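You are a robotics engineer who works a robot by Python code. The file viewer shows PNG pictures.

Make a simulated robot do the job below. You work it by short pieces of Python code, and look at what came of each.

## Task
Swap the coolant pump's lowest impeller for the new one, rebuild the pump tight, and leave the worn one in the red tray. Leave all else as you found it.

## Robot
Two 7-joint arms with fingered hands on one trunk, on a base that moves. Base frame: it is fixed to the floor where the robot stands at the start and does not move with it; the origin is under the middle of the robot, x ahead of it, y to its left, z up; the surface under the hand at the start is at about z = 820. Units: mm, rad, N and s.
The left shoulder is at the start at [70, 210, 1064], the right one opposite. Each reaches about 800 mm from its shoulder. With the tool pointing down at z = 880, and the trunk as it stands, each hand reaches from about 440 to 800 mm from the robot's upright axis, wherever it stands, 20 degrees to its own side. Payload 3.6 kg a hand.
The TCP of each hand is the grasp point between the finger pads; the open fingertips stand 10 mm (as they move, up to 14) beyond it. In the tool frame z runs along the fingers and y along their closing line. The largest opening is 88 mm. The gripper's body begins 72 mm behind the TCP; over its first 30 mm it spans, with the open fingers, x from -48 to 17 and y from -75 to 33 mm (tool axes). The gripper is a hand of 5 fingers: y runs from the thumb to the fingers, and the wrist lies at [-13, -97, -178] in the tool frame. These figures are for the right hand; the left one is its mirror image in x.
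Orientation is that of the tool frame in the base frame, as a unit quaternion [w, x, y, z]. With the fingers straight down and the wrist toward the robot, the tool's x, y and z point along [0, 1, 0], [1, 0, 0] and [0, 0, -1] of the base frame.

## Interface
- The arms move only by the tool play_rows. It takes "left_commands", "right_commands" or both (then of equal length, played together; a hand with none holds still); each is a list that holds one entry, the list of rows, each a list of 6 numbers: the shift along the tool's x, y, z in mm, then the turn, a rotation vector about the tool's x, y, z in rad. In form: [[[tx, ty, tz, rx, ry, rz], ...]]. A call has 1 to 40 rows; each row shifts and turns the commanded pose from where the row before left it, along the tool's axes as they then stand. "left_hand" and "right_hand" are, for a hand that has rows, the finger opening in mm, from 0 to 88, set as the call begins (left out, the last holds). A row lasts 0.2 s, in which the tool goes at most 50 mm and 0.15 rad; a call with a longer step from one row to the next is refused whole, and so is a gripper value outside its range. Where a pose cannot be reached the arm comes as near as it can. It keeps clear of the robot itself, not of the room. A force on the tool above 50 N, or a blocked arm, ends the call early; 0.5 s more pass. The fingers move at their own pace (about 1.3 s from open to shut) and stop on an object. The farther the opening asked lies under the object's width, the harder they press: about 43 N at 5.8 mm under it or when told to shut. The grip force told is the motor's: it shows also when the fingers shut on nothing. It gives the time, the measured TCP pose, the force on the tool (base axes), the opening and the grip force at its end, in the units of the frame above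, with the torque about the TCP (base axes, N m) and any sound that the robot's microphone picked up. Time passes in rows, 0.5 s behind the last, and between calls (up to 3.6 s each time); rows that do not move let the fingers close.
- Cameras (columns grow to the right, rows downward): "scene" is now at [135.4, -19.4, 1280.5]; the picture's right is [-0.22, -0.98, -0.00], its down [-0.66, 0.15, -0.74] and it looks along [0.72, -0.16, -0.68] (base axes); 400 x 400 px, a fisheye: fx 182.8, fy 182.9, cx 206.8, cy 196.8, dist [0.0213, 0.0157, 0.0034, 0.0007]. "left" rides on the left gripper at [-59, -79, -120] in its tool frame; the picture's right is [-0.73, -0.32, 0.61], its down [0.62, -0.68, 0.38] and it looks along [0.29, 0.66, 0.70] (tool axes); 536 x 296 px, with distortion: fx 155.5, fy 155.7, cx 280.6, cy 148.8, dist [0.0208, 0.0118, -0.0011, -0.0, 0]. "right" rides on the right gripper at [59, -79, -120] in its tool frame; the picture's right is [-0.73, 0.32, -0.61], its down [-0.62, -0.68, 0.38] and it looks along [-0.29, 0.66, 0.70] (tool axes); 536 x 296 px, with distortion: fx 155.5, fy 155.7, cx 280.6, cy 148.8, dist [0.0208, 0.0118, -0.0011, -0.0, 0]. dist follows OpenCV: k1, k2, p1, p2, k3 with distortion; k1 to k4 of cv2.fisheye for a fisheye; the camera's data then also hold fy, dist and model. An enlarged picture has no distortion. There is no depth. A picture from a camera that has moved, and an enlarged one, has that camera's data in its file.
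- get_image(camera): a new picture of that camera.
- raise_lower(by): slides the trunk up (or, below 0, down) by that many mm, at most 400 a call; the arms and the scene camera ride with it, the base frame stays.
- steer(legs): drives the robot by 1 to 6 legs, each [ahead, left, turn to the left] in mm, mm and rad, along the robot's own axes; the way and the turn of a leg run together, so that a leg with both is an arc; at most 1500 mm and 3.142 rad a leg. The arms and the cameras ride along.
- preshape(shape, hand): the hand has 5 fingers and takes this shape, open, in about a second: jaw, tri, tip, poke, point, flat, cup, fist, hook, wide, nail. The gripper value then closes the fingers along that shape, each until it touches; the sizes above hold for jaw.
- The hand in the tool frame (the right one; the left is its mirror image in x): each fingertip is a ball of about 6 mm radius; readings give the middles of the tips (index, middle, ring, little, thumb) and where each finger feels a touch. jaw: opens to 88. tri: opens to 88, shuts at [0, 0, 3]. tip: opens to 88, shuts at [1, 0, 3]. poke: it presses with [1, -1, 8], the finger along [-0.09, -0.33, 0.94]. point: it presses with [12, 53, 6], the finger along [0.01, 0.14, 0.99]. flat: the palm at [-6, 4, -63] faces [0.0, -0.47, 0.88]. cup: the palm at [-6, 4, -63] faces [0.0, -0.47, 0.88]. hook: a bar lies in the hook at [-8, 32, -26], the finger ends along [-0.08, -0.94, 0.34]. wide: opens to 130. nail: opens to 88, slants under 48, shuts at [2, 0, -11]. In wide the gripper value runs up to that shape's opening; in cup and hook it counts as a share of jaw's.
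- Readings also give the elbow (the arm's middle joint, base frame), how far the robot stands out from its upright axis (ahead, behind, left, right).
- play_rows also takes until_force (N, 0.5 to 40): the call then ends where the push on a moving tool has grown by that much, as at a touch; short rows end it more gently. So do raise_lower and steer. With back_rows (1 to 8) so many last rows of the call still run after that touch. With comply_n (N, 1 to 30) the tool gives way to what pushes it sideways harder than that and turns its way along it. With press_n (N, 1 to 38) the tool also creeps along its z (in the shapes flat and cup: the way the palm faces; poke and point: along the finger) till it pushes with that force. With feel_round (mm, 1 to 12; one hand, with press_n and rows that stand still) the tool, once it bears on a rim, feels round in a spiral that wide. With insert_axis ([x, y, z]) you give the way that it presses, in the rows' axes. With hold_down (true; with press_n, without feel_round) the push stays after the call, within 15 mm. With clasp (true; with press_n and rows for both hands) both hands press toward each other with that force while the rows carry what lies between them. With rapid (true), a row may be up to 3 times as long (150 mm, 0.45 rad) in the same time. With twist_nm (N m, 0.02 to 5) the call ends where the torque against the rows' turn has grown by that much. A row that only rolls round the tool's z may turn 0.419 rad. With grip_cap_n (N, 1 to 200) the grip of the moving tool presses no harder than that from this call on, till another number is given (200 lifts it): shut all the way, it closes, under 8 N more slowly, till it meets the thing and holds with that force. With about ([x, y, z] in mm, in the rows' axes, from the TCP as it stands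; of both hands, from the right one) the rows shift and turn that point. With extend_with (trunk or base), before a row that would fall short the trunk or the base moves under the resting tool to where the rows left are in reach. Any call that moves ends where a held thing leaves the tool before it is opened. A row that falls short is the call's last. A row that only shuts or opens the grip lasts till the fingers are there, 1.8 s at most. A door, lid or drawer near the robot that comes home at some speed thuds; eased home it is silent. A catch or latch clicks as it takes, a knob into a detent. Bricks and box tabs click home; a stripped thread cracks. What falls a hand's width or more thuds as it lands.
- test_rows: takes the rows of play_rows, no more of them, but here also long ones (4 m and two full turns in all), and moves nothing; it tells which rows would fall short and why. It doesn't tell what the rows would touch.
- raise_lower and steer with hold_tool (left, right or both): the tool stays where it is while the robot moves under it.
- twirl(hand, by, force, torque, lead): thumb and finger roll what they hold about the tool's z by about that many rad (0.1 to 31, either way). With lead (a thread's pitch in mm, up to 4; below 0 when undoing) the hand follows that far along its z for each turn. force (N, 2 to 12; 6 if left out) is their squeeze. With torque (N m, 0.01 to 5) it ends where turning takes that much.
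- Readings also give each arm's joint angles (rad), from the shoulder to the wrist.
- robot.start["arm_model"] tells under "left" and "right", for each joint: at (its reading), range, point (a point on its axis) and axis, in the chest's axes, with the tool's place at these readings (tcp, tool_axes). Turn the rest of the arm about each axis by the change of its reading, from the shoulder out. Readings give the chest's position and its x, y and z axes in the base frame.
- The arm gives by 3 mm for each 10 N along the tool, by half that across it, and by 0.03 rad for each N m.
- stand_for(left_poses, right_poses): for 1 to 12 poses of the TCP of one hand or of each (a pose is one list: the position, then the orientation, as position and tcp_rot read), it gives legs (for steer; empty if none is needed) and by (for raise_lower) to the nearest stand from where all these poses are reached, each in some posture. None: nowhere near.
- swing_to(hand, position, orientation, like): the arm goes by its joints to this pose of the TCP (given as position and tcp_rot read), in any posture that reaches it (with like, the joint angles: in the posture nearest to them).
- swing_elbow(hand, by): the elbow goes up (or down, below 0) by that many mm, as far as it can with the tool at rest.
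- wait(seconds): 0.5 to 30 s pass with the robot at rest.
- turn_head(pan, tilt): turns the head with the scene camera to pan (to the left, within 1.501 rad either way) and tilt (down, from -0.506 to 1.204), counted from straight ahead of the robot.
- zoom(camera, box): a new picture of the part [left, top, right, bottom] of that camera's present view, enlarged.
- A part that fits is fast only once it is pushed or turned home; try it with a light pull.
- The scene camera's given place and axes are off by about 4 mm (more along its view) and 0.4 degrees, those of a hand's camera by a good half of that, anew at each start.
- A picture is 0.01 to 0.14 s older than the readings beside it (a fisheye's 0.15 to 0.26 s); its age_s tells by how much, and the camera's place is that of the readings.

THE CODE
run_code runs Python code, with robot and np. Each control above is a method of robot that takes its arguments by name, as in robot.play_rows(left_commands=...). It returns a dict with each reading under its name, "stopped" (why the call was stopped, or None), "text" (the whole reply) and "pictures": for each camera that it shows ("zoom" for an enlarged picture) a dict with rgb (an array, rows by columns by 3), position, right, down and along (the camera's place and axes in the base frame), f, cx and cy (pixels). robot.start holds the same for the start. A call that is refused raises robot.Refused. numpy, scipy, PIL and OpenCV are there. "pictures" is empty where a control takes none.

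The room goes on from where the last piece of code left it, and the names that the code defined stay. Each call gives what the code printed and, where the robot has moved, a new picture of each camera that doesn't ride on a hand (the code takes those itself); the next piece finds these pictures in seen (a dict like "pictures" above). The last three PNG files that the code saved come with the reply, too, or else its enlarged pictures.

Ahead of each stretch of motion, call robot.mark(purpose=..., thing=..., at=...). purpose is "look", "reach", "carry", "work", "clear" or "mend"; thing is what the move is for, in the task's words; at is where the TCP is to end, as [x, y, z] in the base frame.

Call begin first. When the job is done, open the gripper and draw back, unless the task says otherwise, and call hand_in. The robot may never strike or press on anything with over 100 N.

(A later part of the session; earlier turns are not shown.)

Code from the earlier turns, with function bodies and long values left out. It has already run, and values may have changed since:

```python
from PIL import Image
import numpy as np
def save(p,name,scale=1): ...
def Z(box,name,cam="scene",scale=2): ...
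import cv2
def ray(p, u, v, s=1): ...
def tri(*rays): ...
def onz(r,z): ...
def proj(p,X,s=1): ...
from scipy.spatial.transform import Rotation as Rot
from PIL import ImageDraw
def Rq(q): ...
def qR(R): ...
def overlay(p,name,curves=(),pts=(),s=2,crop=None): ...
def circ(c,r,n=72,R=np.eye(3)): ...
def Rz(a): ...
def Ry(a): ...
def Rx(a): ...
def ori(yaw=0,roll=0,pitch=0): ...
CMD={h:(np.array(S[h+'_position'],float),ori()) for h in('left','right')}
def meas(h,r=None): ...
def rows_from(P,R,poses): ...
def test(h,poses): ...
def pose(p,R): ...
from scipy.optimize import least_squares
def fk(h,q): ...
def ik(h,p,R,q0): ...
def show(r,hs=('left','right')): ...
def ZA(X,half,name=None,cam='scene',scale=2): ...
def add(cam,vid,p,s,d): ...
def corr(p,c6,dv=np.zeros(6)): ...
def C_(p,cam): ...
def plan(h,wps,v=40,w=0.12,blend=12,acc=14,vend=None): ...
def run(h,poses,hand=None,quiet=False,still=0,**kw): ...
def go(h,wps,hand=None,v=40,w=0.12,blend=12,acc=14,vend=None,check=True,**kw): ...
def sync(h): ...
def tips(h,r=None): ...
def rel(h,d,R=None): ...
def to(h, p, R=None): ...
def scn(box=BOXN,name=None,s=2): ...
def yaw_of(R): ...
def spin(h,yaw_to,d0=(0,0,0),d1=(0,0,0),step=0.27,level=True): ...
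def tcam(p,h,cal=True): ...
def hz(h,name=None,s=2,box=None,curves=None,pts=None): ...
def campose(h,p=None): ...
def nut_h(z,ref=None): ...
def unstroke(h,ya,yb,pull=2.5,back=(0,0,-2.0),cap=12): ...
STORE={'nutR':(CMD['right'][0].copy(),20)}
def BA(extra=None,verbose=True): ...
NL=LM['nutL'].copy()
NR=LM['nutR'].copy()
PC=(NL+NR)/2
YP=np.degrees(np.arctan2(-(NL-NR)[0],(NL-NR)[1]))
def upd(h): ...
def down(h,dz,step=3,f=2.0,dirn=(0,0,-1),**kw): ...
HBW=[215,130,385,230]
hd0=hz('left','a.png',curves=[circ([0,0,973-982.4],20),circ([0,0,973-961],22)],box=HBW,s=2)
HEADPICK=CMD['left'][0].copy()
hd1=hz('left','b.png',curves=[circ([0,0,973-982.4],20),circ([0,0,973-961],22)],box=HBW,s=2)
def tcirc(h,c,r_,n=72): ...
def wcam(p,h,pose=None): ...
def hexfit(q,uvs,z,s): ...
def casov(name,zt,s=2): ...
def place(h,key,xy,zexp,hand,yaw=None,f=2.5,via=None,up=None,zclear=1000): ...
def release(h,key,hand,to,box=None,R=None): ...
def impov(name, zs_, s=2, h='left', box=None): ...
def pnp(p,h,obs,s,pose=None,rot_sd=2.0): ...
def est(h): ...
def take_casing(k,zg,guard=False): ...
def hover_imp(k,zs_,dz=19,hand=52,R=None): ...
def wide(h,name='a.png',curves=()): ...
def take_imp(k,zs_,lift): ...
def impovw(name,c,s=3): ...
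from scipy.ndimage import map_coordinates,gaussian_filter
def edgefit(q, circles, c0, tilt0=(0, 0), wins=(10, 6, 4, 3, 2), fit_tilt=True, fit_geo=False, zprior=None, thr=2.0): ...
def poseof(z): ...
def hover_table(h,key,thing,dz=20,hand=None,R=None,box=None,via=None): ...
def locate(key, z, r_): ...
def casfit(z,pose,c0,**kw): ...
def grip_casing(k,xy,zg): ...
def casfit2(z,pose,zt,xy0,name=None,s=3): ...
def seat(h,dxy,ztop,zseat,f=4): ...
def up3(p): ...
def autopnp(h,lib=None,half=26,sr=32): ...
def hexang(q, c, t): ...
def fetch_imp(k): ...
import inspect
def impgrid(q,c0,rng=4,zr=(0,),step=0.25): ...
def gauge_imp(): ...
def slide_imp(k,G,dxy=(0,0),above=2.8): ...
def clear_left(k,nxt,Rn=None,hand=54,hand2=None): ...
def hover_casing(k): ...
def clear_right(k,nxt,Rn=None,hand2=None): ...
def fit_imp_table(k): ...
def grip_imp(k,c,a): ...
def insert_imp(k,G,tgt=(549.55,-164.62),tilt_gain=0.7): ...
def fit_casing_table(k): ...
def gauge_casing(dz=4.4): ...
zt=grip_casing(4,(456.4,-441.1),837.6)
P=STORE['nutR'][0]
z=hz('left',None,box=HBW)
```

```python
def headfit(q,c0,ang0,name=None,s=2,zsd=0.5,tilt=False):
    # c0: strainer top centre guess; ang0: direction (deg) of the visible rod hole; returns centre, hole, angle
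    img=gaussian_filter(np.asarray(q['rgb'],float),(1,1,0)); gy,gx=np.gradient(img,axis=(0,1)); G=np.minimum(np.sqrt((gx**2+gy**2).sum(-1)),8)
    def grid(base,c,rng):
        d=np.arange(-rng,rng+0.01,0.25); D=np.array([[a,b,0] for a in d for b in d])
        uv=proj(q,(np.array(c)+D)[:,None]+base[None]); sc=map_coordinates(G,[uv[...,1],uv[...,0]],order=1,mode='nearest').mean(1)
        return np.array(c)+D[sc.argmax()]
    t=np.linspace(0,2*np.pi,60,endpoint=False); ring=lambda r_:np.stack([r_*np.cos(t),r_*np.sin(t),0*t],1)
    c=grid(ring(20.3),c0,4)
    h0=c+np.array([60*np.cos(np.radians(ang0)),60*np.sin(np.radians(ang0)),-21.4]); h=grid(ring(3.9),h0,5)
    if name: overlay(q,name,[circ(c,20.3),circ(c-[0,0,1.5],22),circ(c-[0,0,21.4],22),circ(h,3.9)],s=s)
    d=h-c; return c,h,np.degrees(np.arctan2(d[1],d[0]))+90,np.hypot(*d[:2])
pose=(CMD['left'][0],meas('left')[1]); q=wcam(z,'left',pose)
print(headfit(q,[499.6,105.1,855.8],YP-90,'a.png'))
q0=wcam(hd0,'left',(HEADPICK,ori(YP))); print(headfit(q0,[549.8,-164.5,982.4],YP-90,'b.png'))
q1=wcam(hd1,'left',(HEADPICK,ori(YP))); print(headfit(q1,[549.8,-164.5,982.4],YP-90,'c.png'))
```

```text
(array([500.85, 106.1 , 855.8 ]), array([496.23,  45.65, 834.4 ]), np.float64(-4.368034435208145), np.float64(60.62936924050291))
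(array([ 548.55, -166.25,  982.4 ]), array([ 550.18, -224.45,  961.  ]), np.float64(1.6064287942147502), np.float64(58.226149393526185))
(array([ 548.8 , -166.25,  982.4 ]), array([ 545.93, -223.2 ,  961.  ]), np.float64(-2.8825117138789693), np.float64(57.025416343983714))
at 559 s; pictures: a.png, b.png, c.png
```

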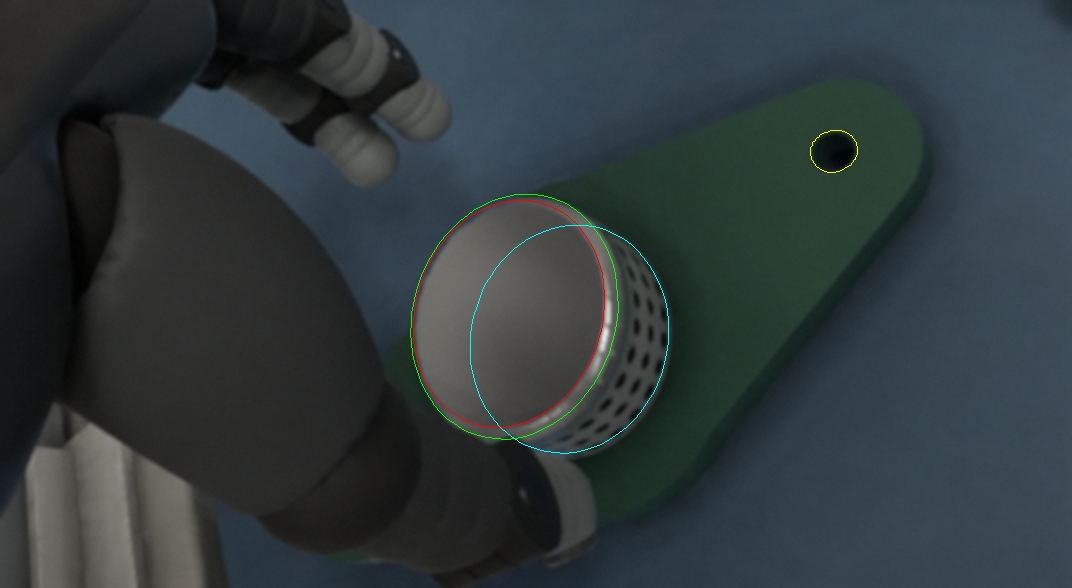

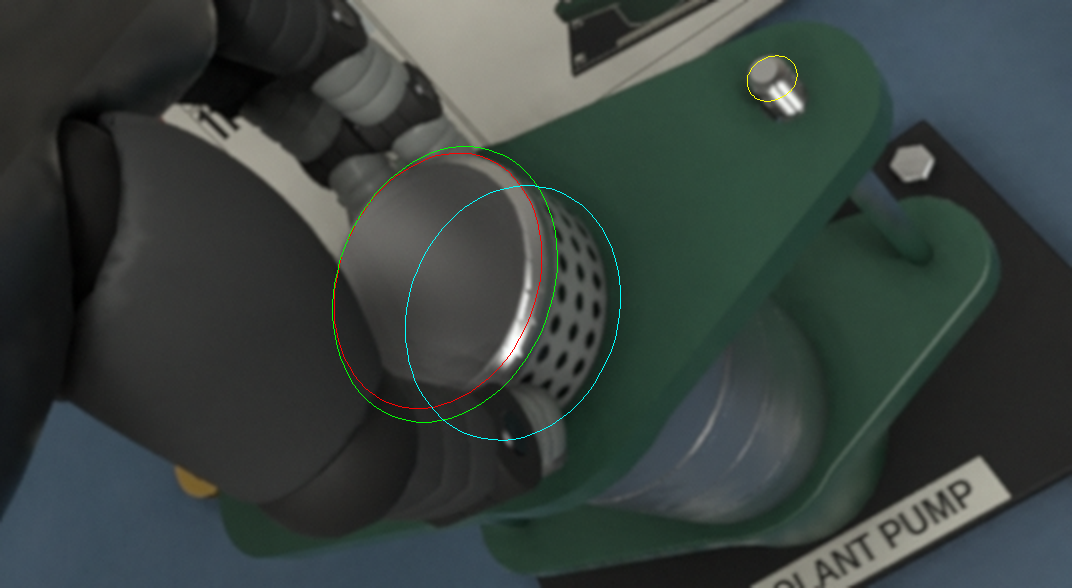

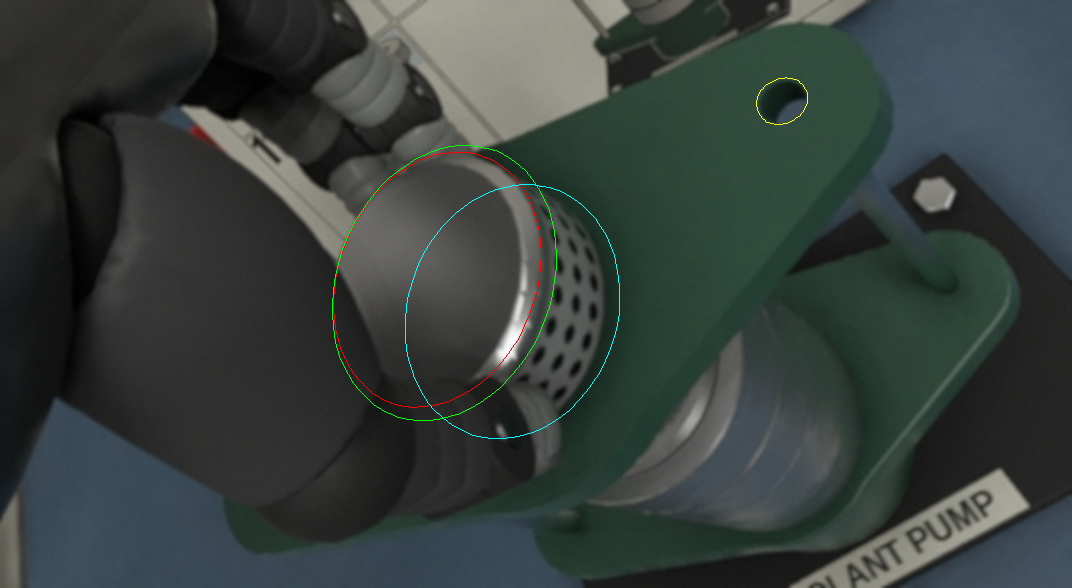

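```python
def rect(q,c,zpl,half=(45,85),res=6):
    xs=np.arange(half[0],-half[0],-1/res); ys=np.arange(30,-half[1],-1/res)
    X,Y=np.meshgrid(xs,ys,indexing='ij'); Pp=np.stack([c[0]+X,c[1]+Y,zpl+0*X],-1); uv=proj(q,Pp)
    img=np.asarray(q['rgb'],np.float32)
    return cv2.remap(img,uv[...,0].astype(np.float32),uv[...,1].astype(np.float32),cv2.INTER_CUBIC)
def mark_rect(im,ang=YP,res=6,half=(45,85)):
    im=Image.fromarray(np.clip(im*1.8,0,255).astype(np.uint8)); d=ImageDraw.Draw(im)
    f=lambda x,y:((30-y)*res,(half[0]-x)*res)
    for (cx,cy,r_) in [(0,0,22),(60*np.cos(np.radians(ang-90)),60*np.sin(np.radians(ang-90)),3.5),(60*np.cos(np.radians(ang-90)),60*np.sin(np.radians(ang-90)),14)]:
        u,v=f(cx,cy); d.ellipse([u-r_*res,v-r_*res,u+r_*res,v+r_*res],outline='red')
    return np.asarray(im)
A=mark_rect(rect(q1,PC,961)); B=mark_rect(rect(q,[499.6,105.1],834.4)); 
Image.fromarray(np.concatenate([A,B],1)).save('a.png')
```

```text
at 559 s; pictures: a.png
```

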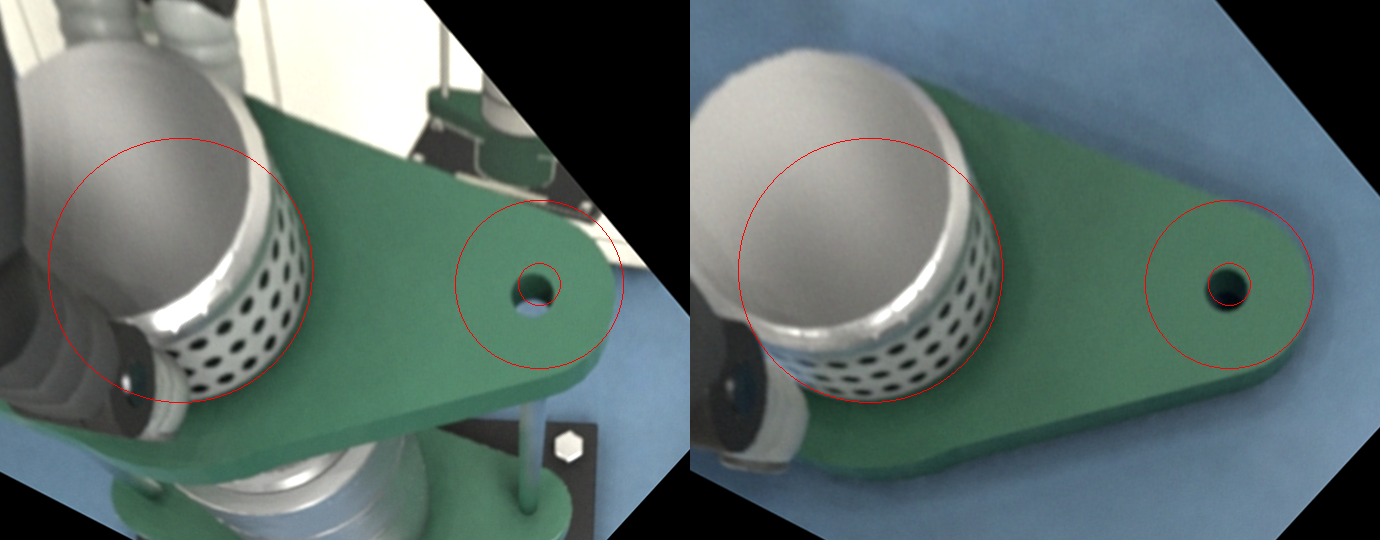

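```python
robot.mark(purpose="reach",thing="head plate",at=[499.7,105.2,846.4])
r=go('left',[((499.7,105.2,846.6),ori(YP))],v=12,acc=7,quiet=True); upd('left')
r=run('left',[],hand=0,still=2,grip_cap_n=22,quiet=True); print(r['left_mean force'],r['left_touch'],r['left_grip_width'],r['left_finger_force'])
tt=r['left_touch']; assert all(tt[i] is not None for i in(0,1,4)) and r['left_grip_width']>33
hg=hz('left',None,box=HBW)
robot.mark(purpose="carry",thing="head plate",at=[PC[0],PC[1],973])
P=CMD['left'][0]
r=go('left',[((P[0],P[1],910),None),((520,40,1016),None),((PC[0],PC[1]+10,1016),None),((PC[0],PC[1],1012),None),((PC[0],PC[1],1002),None)],blend=14,v=34,acc=10,vend=7); upd('left')
h2=hz('left',None,box=HBW); w=wide('left','a.png')
pose=(CMD['left'][0],meas('left')[1]); print(pose[0],est('left'))
A=mark_rect(rect(wcam(h2,'left',(HEADPICK,ori(YP))),PC,961)); Image.fromarray(np.concatenate([mark_rect(rect(q1,PC,961)),A],1)).save('b.png')
```

```text
[-0.11, 0.07, 0.1] [[-6.1, 19.1, 3.0], [6.8, 18.3, 3.1], None, None, [1.2, -23.0, 2.6]] 35.0 22.0
t 567.0 stopped: None
left [ 549.4 -163.3  999.2] dev [-0.4   1.24 -2.8 ] rot [ 0.2  0.2 -0.2] F [0.0, -1.1, -2.3] T [-0.01, 0.02, 0.03] w 31.1 gf 22.1
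  | left_fingertips: [[-6.7, 21.6, 3.1], [7.1, 22.5, 2.6], [21.0, -5.3, -55.2], [30.8, -4.7, -58.7], [-0.4, -25.9, 3.5]]
  | left_touch: [[-8.0, 18.8, 3.0], [5.7, 20.4, 2.5], -, -, [1.0, -23.3, 3.5]]
  | left joints allow a turn about the tool's z of: [2.269, -0.873]
{'shaft': (883, 544), 'tipL': (535, 734), 'tipR': (1190, 258), 'boltBR': (1343, 342), 'labTR': (1432, 707), 'labBR': (1471, 756), 'boltFR': (1596, 615)}
[ 549.87 -164.2  1001.78] [ 550.09 -163.14 1001.14]
at 567 s; pictures: scene, a.png, b.png
```

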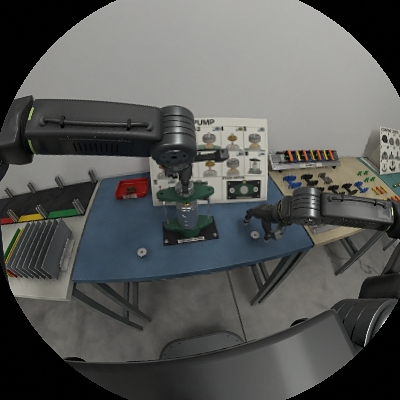

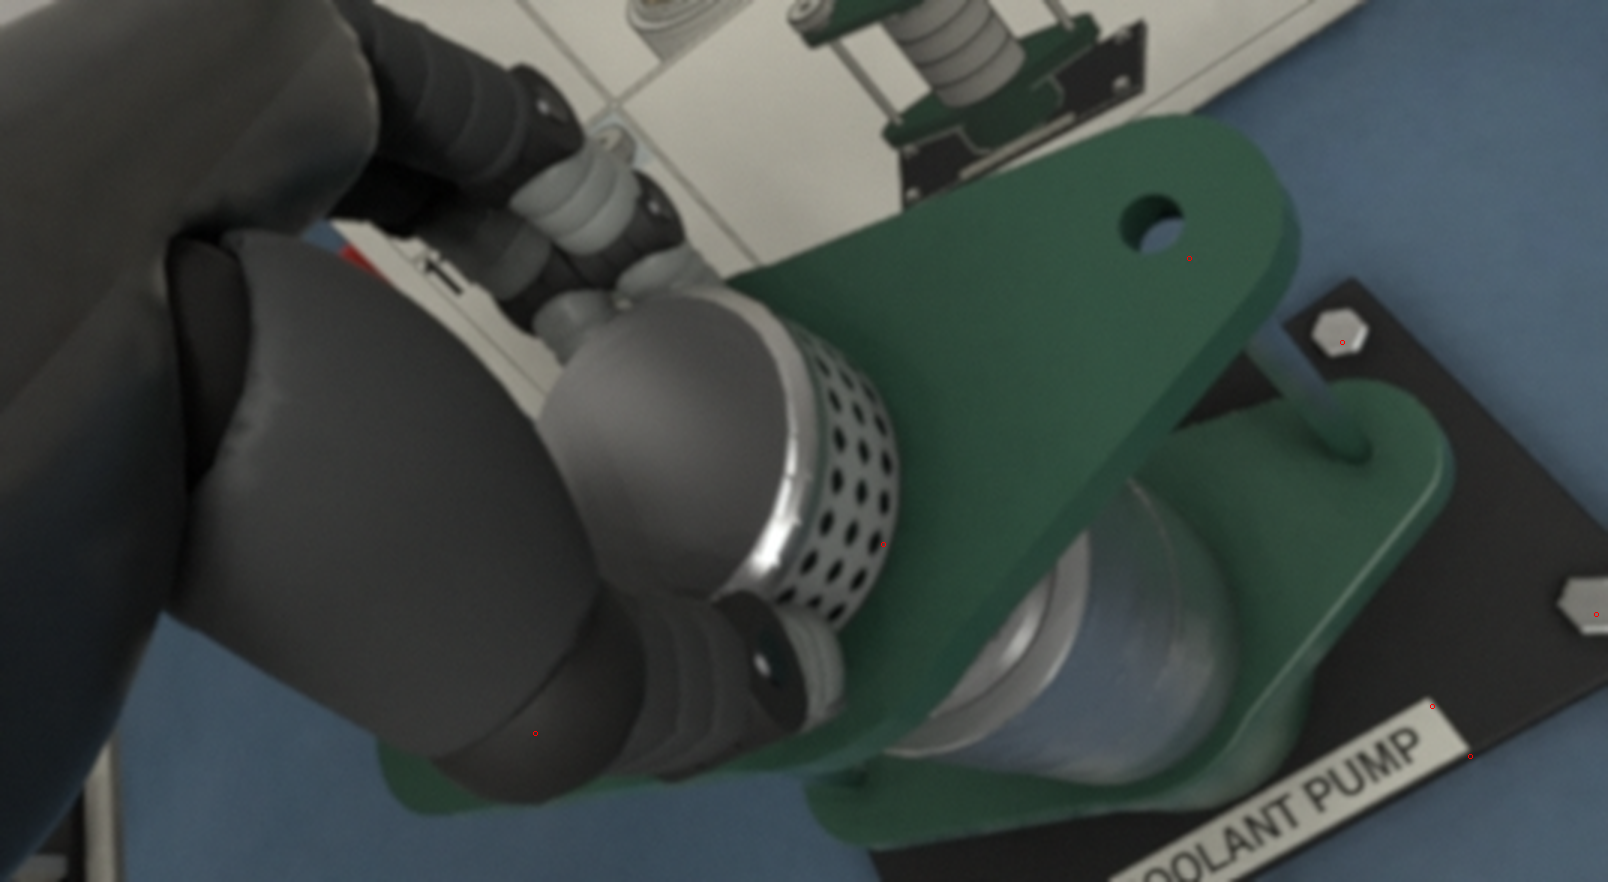

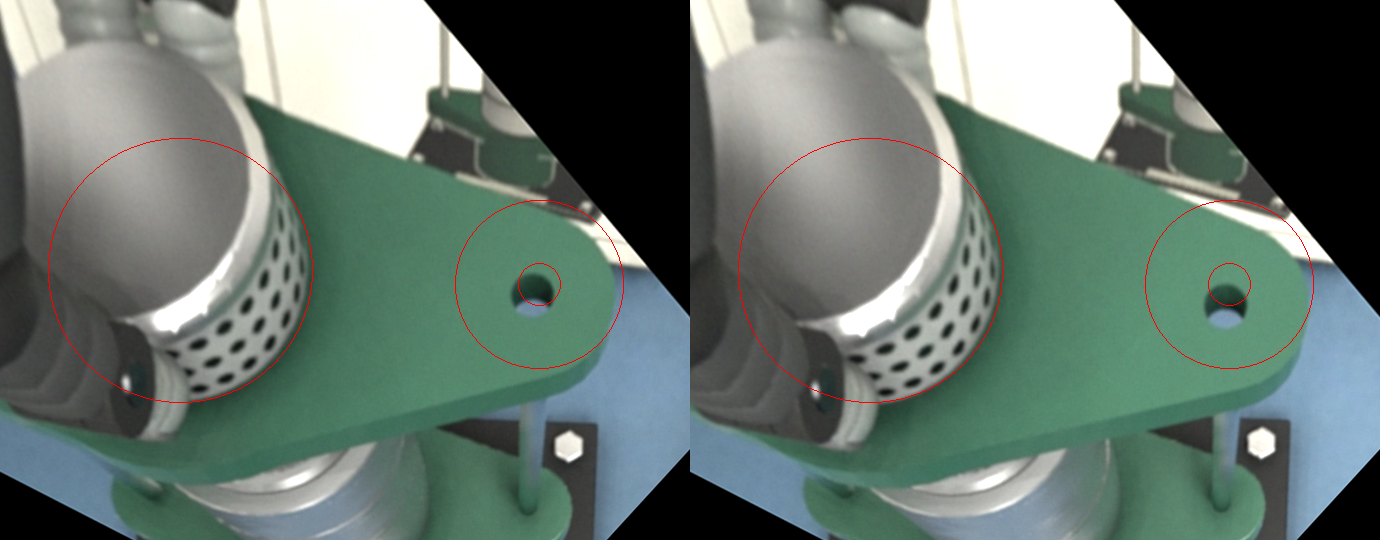

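```python
obs={'boltBR':(1339,331),'labTR':(1429,698),'labBR':(1468,748)}
pp,w=autopnp('left')
sc=ZA((PC[0],PC[1],975),30); Cs=C_(sc,'scene')
zp=pp[0][2]-12
overlay(Cs,'a.png',[circ([*NL[:2],zp],3.5),circ([*NR[:2],zp],3.5),circ([*NL[:2],zp],14),circ([*NR[:2],zp],14),circ([*NL[:2],970],2.5),circ([*NR[:2],970],2.5),circ([*PC[:2],zp],22)],s=4)
p=robot.get_image(camera='right')['pictures']['right']; save(p,'b.png',2)
```

```text
{'boltBR': (np.int64(1338), np.int64(331)), 'labTR': (np.int64(1430), np.int64(698)), 'labBR': (np.int64(1468), np.int64(748))}
pnp [ 549.82 -164.16  998.29] rot [ 0.06  0.03 -0.1 ] sd [0.48 0.4  1.57] res [ 0.19  0.17 -0.34  0.1   0.2  -0.23]
at 567 s; pictures: a.png, b.png
```

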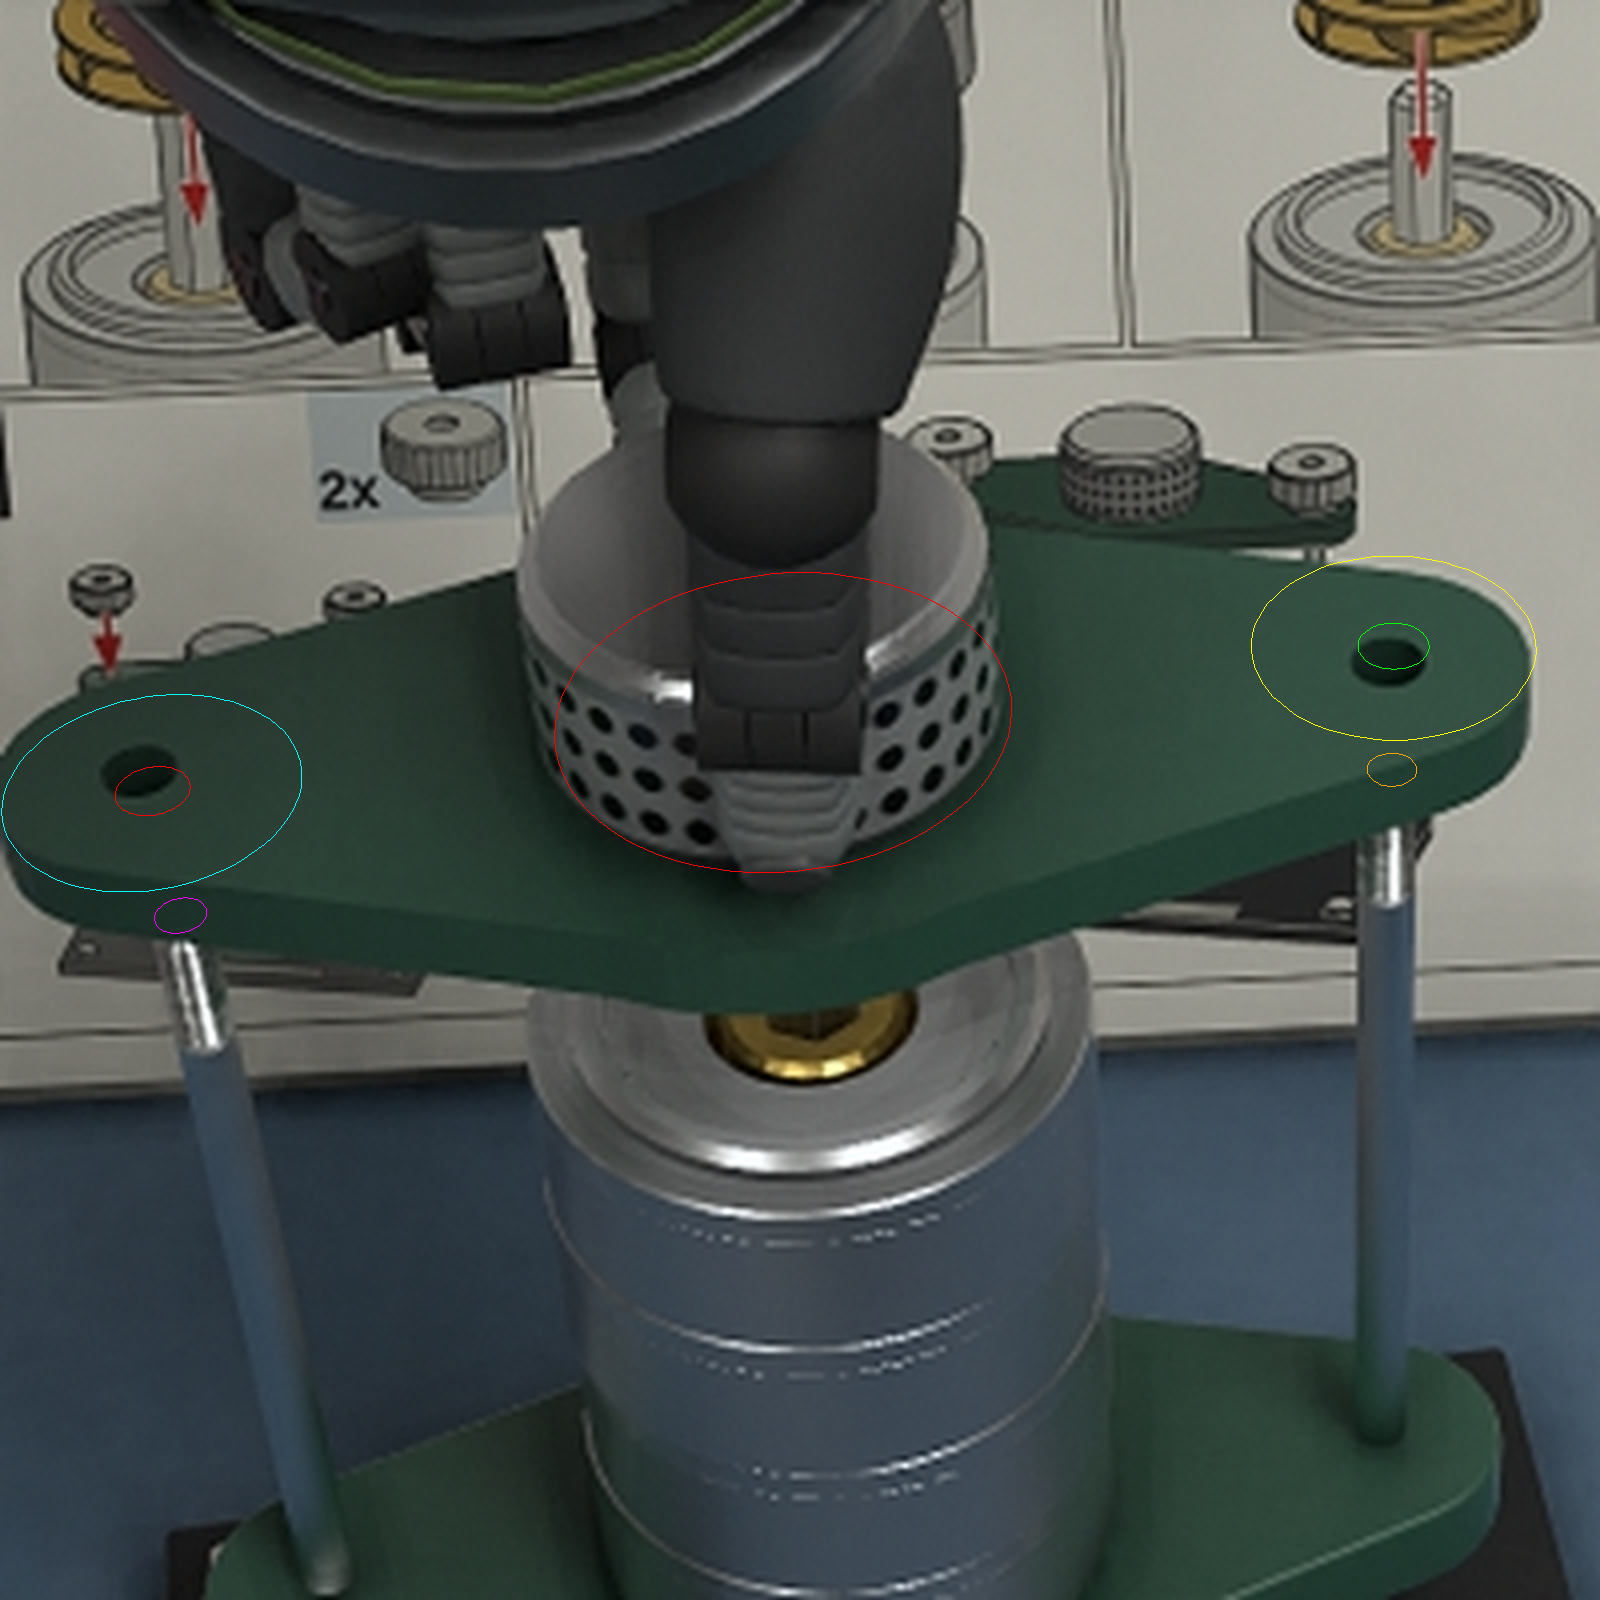

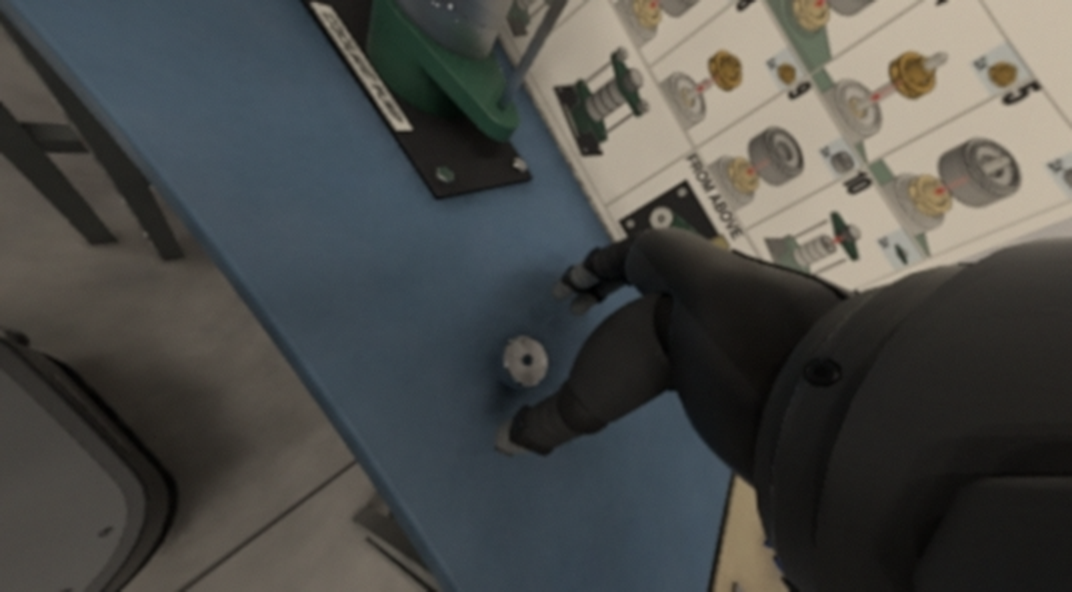

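```python
def mfit(cams,feats,x0,wins=(5,3,2,1.5),rot_sd=(3,3,5),thr=1.2,free_r=()):
    # feats: (cam index, centre in body frame, r, (a0,a1)); x=[pos, rotvec deg]
    imgs=[gaussian_filter(np.asarray(q['rgb'],float),(0.8,0.8,0)) for q in cams]
    x=np.r_[x0,np.zeros(len(free_r))].astype(float)
    def pts(x,i,t):
        ci,c,r_,_=feats[i]; R=Rot.from_rotvec(np.radians(x[3:6])).as_matrix()
        for j,grp in enumerate(free_r):
            if i in grp: r_=r_+x[6+j]
        return x[:3]+(np.array(c)+np.stack([r_*np.cos(t),r_*np.sin(t),0*t],1))@R.T
    for win in wins:
        D=[]
        for i,(ci,c,r_,(a0,a1)) in enumerate(feats):
            t=np.radians(np.linspace(a0,a1,40,endpoint=False)); q=cams[ci]; img=imgs[ci]
            uv=proj(q,pts(x,i,t)); tg=proj(q,pts(x,i,t+1e-3))-uv; nn=np.stack([tg[:,1],-tg[:,0]],1); nn/=np.linalg.norm(nn,axis=1)[:,None]
            s=np.arange(-win,win+0.01,0.25); Pp=uv[:,None]+s[None,:,None]*nn[:,None]
            v=np.stack([map_coordinates(img[...,k],[Pp[...,1],Pp[...,0]],order=1,mode='nearest') for k in range(3)],-1)
            g=np.linalg.norm(np.gradient(v,0.25,axis=1),axis=-1); gw=g*np.exp(-(s/win)**2/2)[None]; j=gw.argmax(1); gm=g[np.arange(len(t)),j]
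            ok=(gm>thr)&(j>0)&(j<len(s)-1); D.append((t[ok],Pp[np.arange(len(t)),j][ok],nn[ok]))
        def res(x):
            r=[((proj(cams[feats[i][0]],pts(x,i,t))-e)*nn).sum(1)/0.7 for i,(t,e,nn) in enumerate(D) if len(t)]
            return np.concatenate(r+[(x[3:6]-x0[3:6])/np.array(rot_sd),x[6:]/0.5])
        x=least_squares(res,x,loss='cauchy').x
    cs=[[pts(x,i,np.radians(np.linspace(*f[3],40))) for i,f in enumerate(feats) if f[0]==ci] for ci in range(len(cams))]
    return x,cs,[len(d[0]) for d in D]
ql=wcam(w,'left',pp)
rs=ray(Cs,1389/4-0.375,661/4-0.375) if False else None
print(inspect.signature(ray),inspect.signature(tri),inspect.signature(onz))
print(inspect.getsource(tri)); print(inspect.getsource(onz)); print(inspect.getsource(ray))
```

```text
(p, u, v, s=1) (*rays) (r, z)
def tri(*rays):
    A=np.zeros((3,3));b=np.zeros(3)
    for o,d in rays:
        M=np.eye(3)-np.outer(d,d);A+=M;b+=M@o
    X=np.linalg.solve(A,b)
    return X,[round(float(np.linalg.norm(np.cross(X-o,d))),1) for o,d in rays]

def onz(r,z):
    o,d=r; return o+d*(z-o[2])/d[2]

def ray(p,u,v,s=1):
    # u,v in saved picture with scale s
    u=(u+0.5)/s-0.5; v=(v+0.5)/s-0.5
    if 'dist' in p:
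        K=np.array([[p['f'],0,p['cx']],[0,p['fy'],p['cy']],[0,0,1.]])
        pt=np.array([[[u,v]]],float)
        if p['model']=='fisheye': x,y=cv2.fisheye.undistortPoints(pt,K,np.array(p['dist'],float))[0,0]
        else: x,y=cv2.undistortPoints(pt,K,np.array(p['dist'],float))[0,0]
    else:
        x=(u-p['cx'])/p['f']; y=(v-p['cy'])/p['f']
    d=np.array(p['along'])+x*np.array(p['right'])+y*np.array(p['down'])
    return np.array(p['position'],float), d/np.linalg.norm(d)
at 567 s; pictures: none, as the robot has not moved
```

```python
HR,e=tri(ray(Cs,1389,661,4),ray(ql,1151,226,3)); print('right hole',HR,e)
for zz in (985,986,987,988): 
    HL=onz(ray(Cs,138,771,4),zz); print(HL,np.linalg.norm(HL-HR))
hb=hz('left',None,box=[255,140,375,208]); qh=wcam(hb,'left',pp)
feats=[(0,(0,60,0),3.6,(0,360)),(0,(0,-60,0),3.6,(0,360)),(1,(0,-60,0),3.6,(0,360)),
       (1,(0,0,21.4),19.3,(200,340)),(0,(0,0,21.4),19.3,(70,150)),(0,(0,0,21.4),19.3,(205,280)),
       (1,(0,0,0),21.8,(200,280)),(0,(0,0,0),21.8,(100,150)),(0,(0,0,0),21.8,(200,255))]
HL=onz(ray(Cs,138,771,4),HR[2]); d=HL-HR
x0=np.r_[(HL+HR)/2,0,0,np.degrees(np.arctan2(d[1],d[0]))-90]; print(x0)
x,cs,nn=mfit([Cs,qh],feats,x0,free_r=[(0,1,2),(3,4,5),(6,7,8)]); print(x,nn)
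overlay(Cs,'a.png',cs[0],s=4); overlay(qh,'b.png',cs[1],s=3)
```

```text
right hole [ 541.1  -222.8   989.81] [0.3, 0.3]
[ 556.88 -103.22  985.  ] 120.71748743534737
[ 555.71 -103.34  986.  ] 120.41004841495963
[ 554.53 -103.47  987.  ] 120.12179710378805
[ 553.35 -103.59  988.  ] 119.85287194370997
[ 546.16 -163.31  989.81    0.      0.     -4.87]
[ 547.33 -163.41  988.94   -0.9     1.16   -5.9    -0.03    0.52   -0.83] [40, 37, 40, 27, 40, 40, 36, 40, 40]
at 567 s; pictures: a.png, b.png
```

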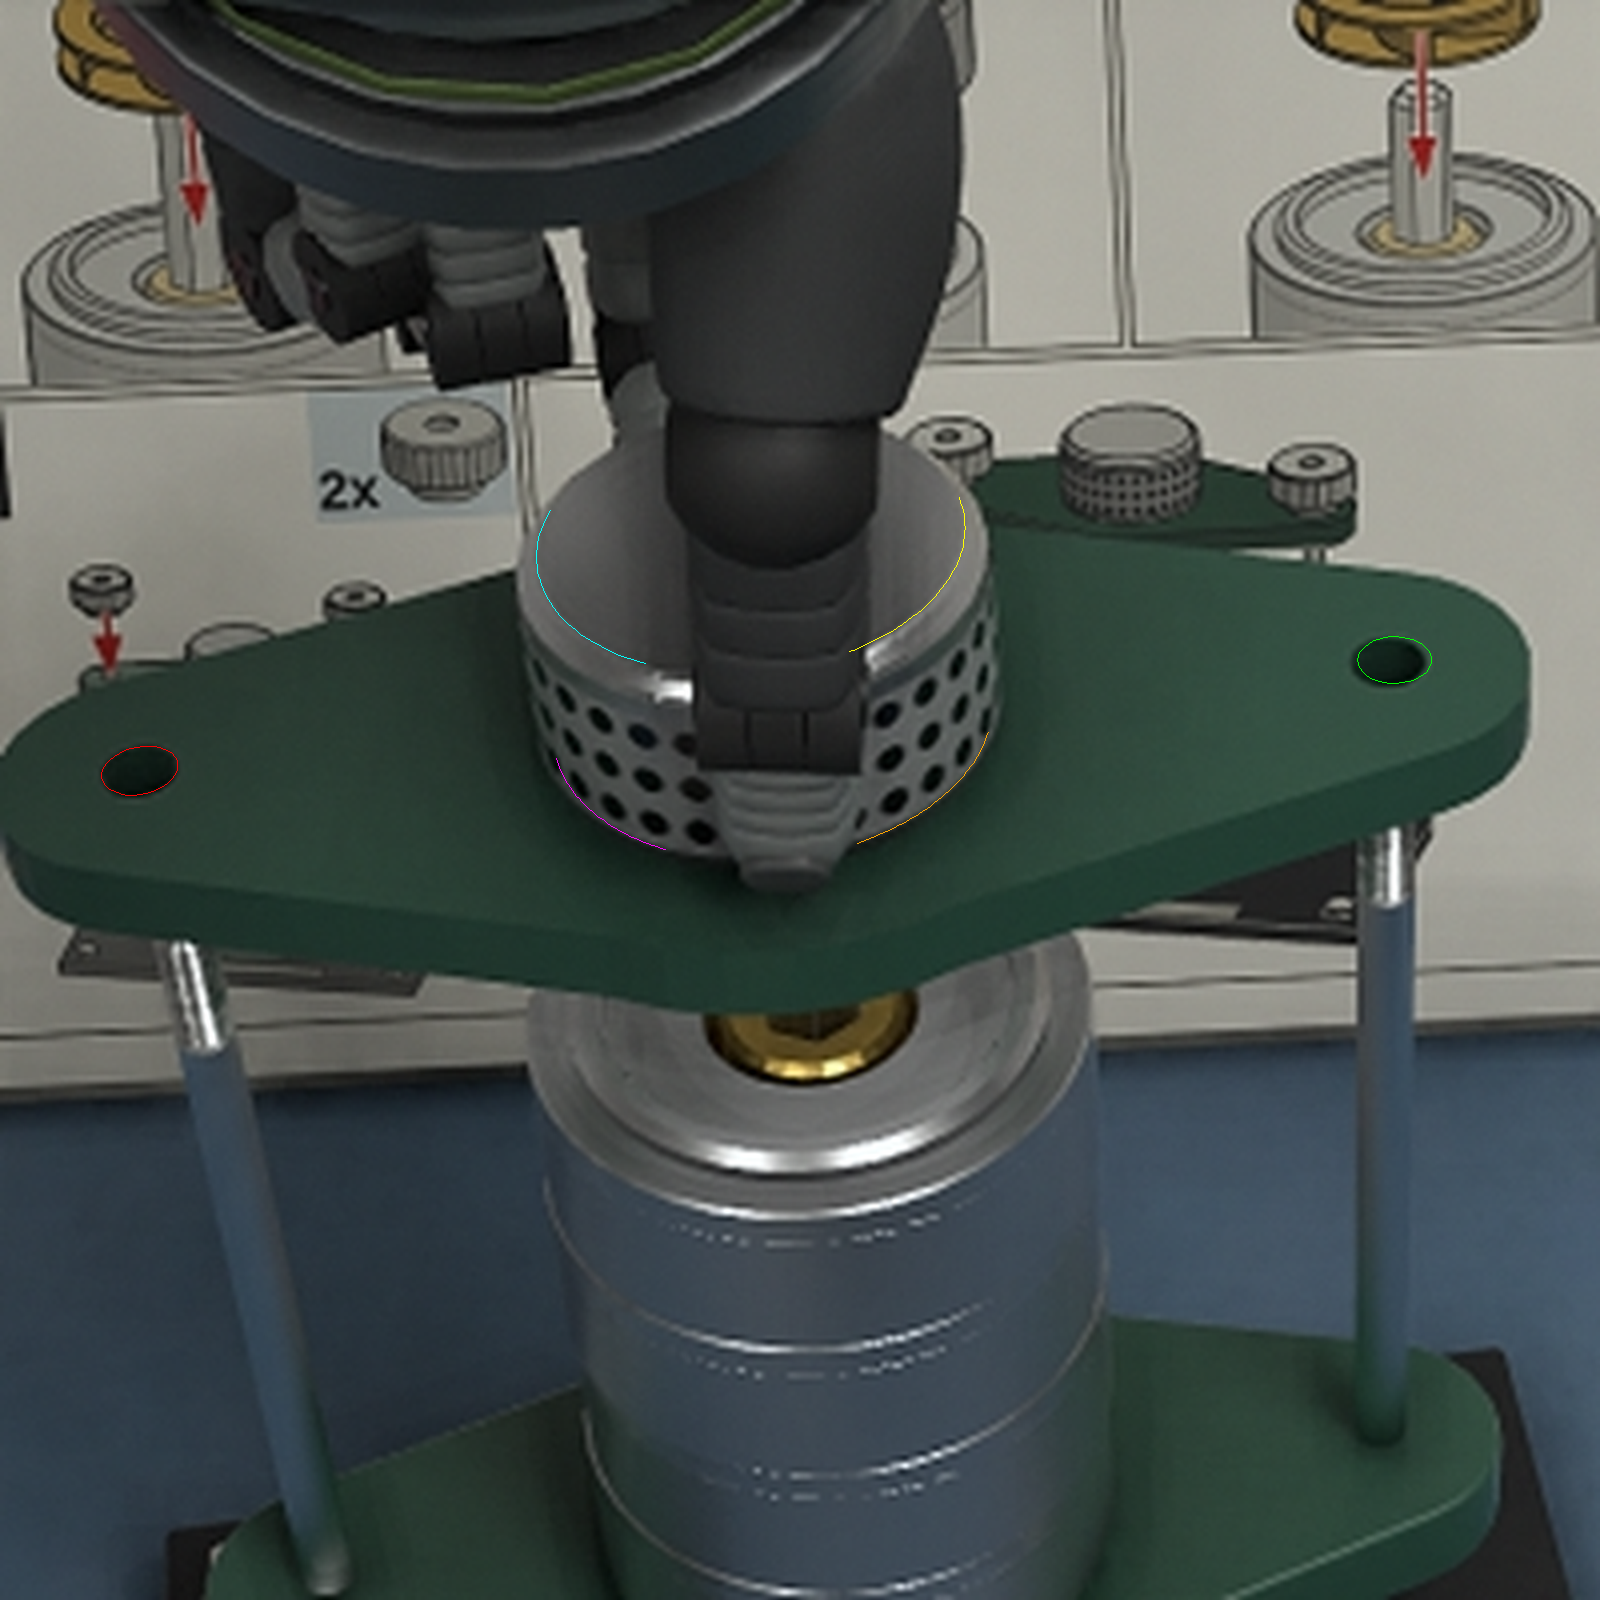

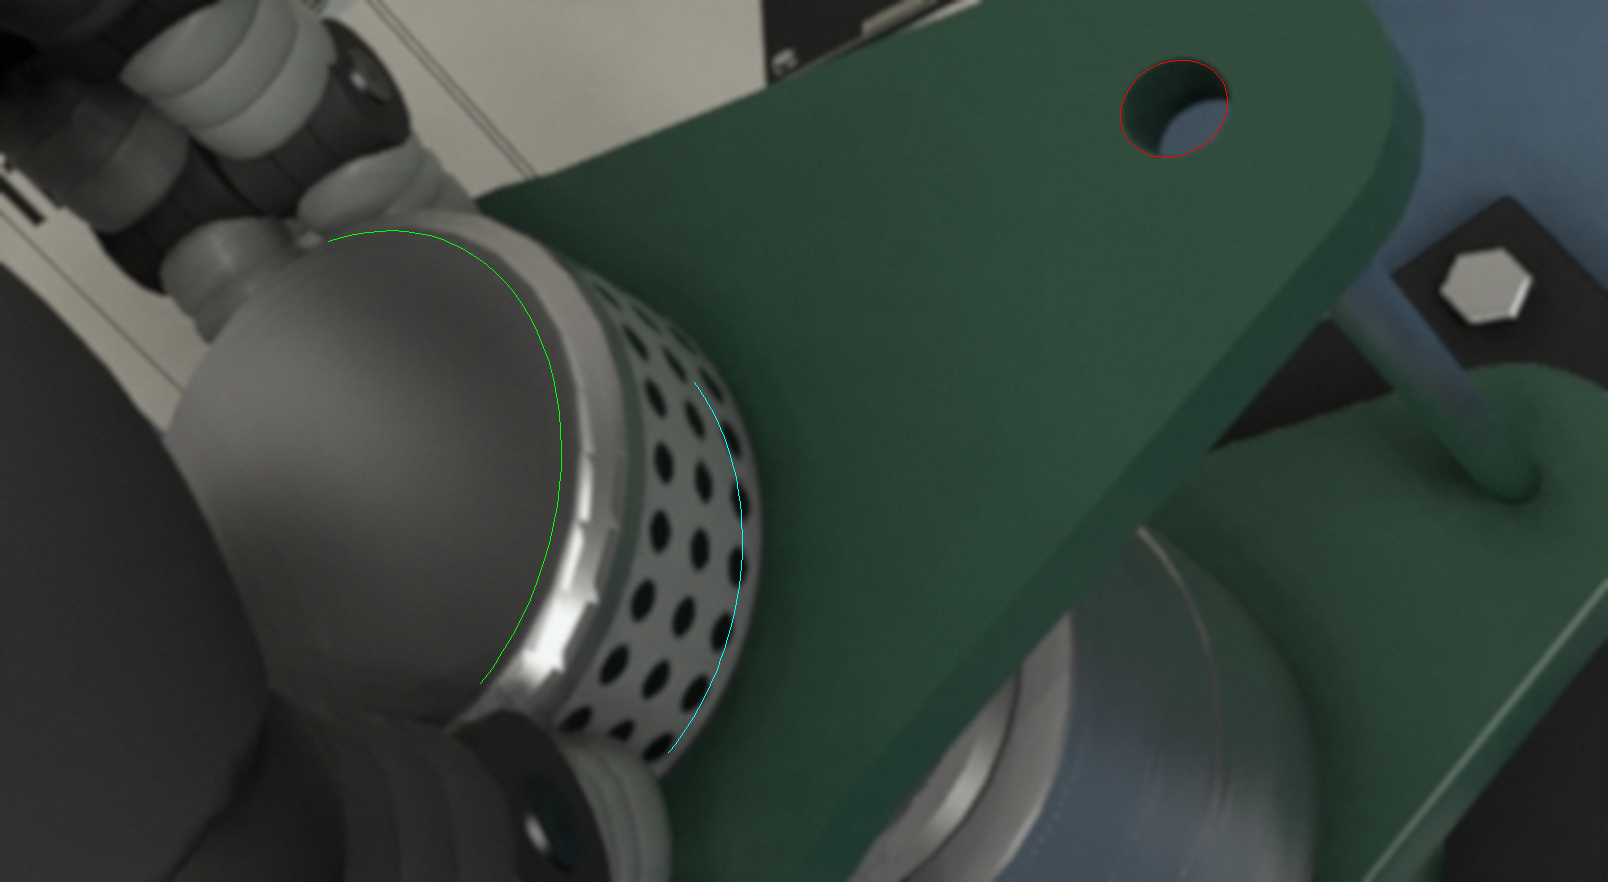

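```python
# 1. slip in hand between grip on table and now
for nm,im in (('hg',hg),('h2',h2),('hd0',hd0),('hd1',hd1)):
    qq=wcam(im,'left',(np.array([0,0,10.9]),ori(0)))
    a=[]
    for ft,x0 in (([(0,(0,0,0),3.6,(0,360))],[-3,-59,0,0,0,0]),([(0,(0,0,0),19.8,(200,340))],[0,1,21.4,0,0,0]),([(0,(0,0,0),21.9,(205,275))],[0,1,0,0,0,0])):
        r_,arc=ft[0][2],ft[0][3]; best=None
        img=gaussian_filter(np.asarray(qq['rgb'],float),(1,1,0)); gy,gx=np.gradient(img,axis=(0,1)); G=np.minimum(np.sqrt((gx**2+gy**2).sum(-1)),6)
        t=np.radians(np.linspace(*arc,50)); base=np.stack([r_*np.cos(t),r_*np.sin(t),0*t],1); d=np.arange(-3.5,3.6,0.1); D=np.array([[i,j,0] for i in d for j in d])
        uv=proj(qq,(np.array(x0[:3])+D)[:,None]+base[None]); s_=map_coordinates(G,[uv[...,1],uv[...,0]],order=1,mode='nearest').mean(1); a.append(np.round(np.array(x0[:2])+D[s_.argmax()][:2],1))
    print(nm,a)
p0=pnp(hd0,'left',{'boltBR':(912,162),'labTR':(981,457),'labBR':(1011,496),'tipR':(765,71)},2,(HEADPICK,ori(YP)))
print('seated hole',onz(ray(wcam(hd0,'left',p0),783,101,2),961),NR)
Image.fromarray(np.concatenate([np.asarray(hg['rgb']),np.asarray(h2['rgb'])],0).astype(np.uint8)).resize((1072,1176)).save('a.png')
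Cs0=C_(sc,'scene')
for zz in (987,988,989):
    L_=onz(ray(Cs,138,771,4),zz);R_=onz(ray(Cs,1389,661,4),zz); d=L_-R_; print(zz,(L_+R_)/2,np.degrees(np.arctan2(d[1],d[0]))-90,np.linalg.norm(d))
overlay(Cs,'b.png',[np.array([[*N[:2],zz] for zz in (869,970)])+[0,s*3,0] for N in (NL,NR) for s in(-1,1)],s=4)
```

```text
hg [array([ -3.9, -59.6]), array([-3.5, -2.5]), array([-1.,  0.])]
h2 [array([ -4.6, -59.5]), array([-2.7, -2.5]), array([-0.8,  0. ])]
hd0 [array([ -1.3, -59.3]), array([-0.9,  0.6]), array([-1.2, -0.1])]
hd1 [array([ -2.6, -58.8]), array([-0.6,  1.2]), array([-0.3,  0.2])]
pnp [ 549.91 -164.69  974.57] rot [0.2  2.93 0.58] sd [0.4  0.16 0.71] res [ 0.39  2.54  0.05 -0.74  0.53 -0.24 -0.59 -0.78]
seated hole [ 546.57 -223.57  961.  ] [ 547.43 -224.47  975.83]
987 [ 549.51 -163.4   987.  ] -4.7881018741205 120.27702993850315
988 [ 548.35 -163.32  988.  ] -4.788101874120429 119.8755254637752
989 [ 547.19 -163.25  989.  ] -4.7881018741204 119.47402098904735
at 567 s; pictures: a.png, b.png
```

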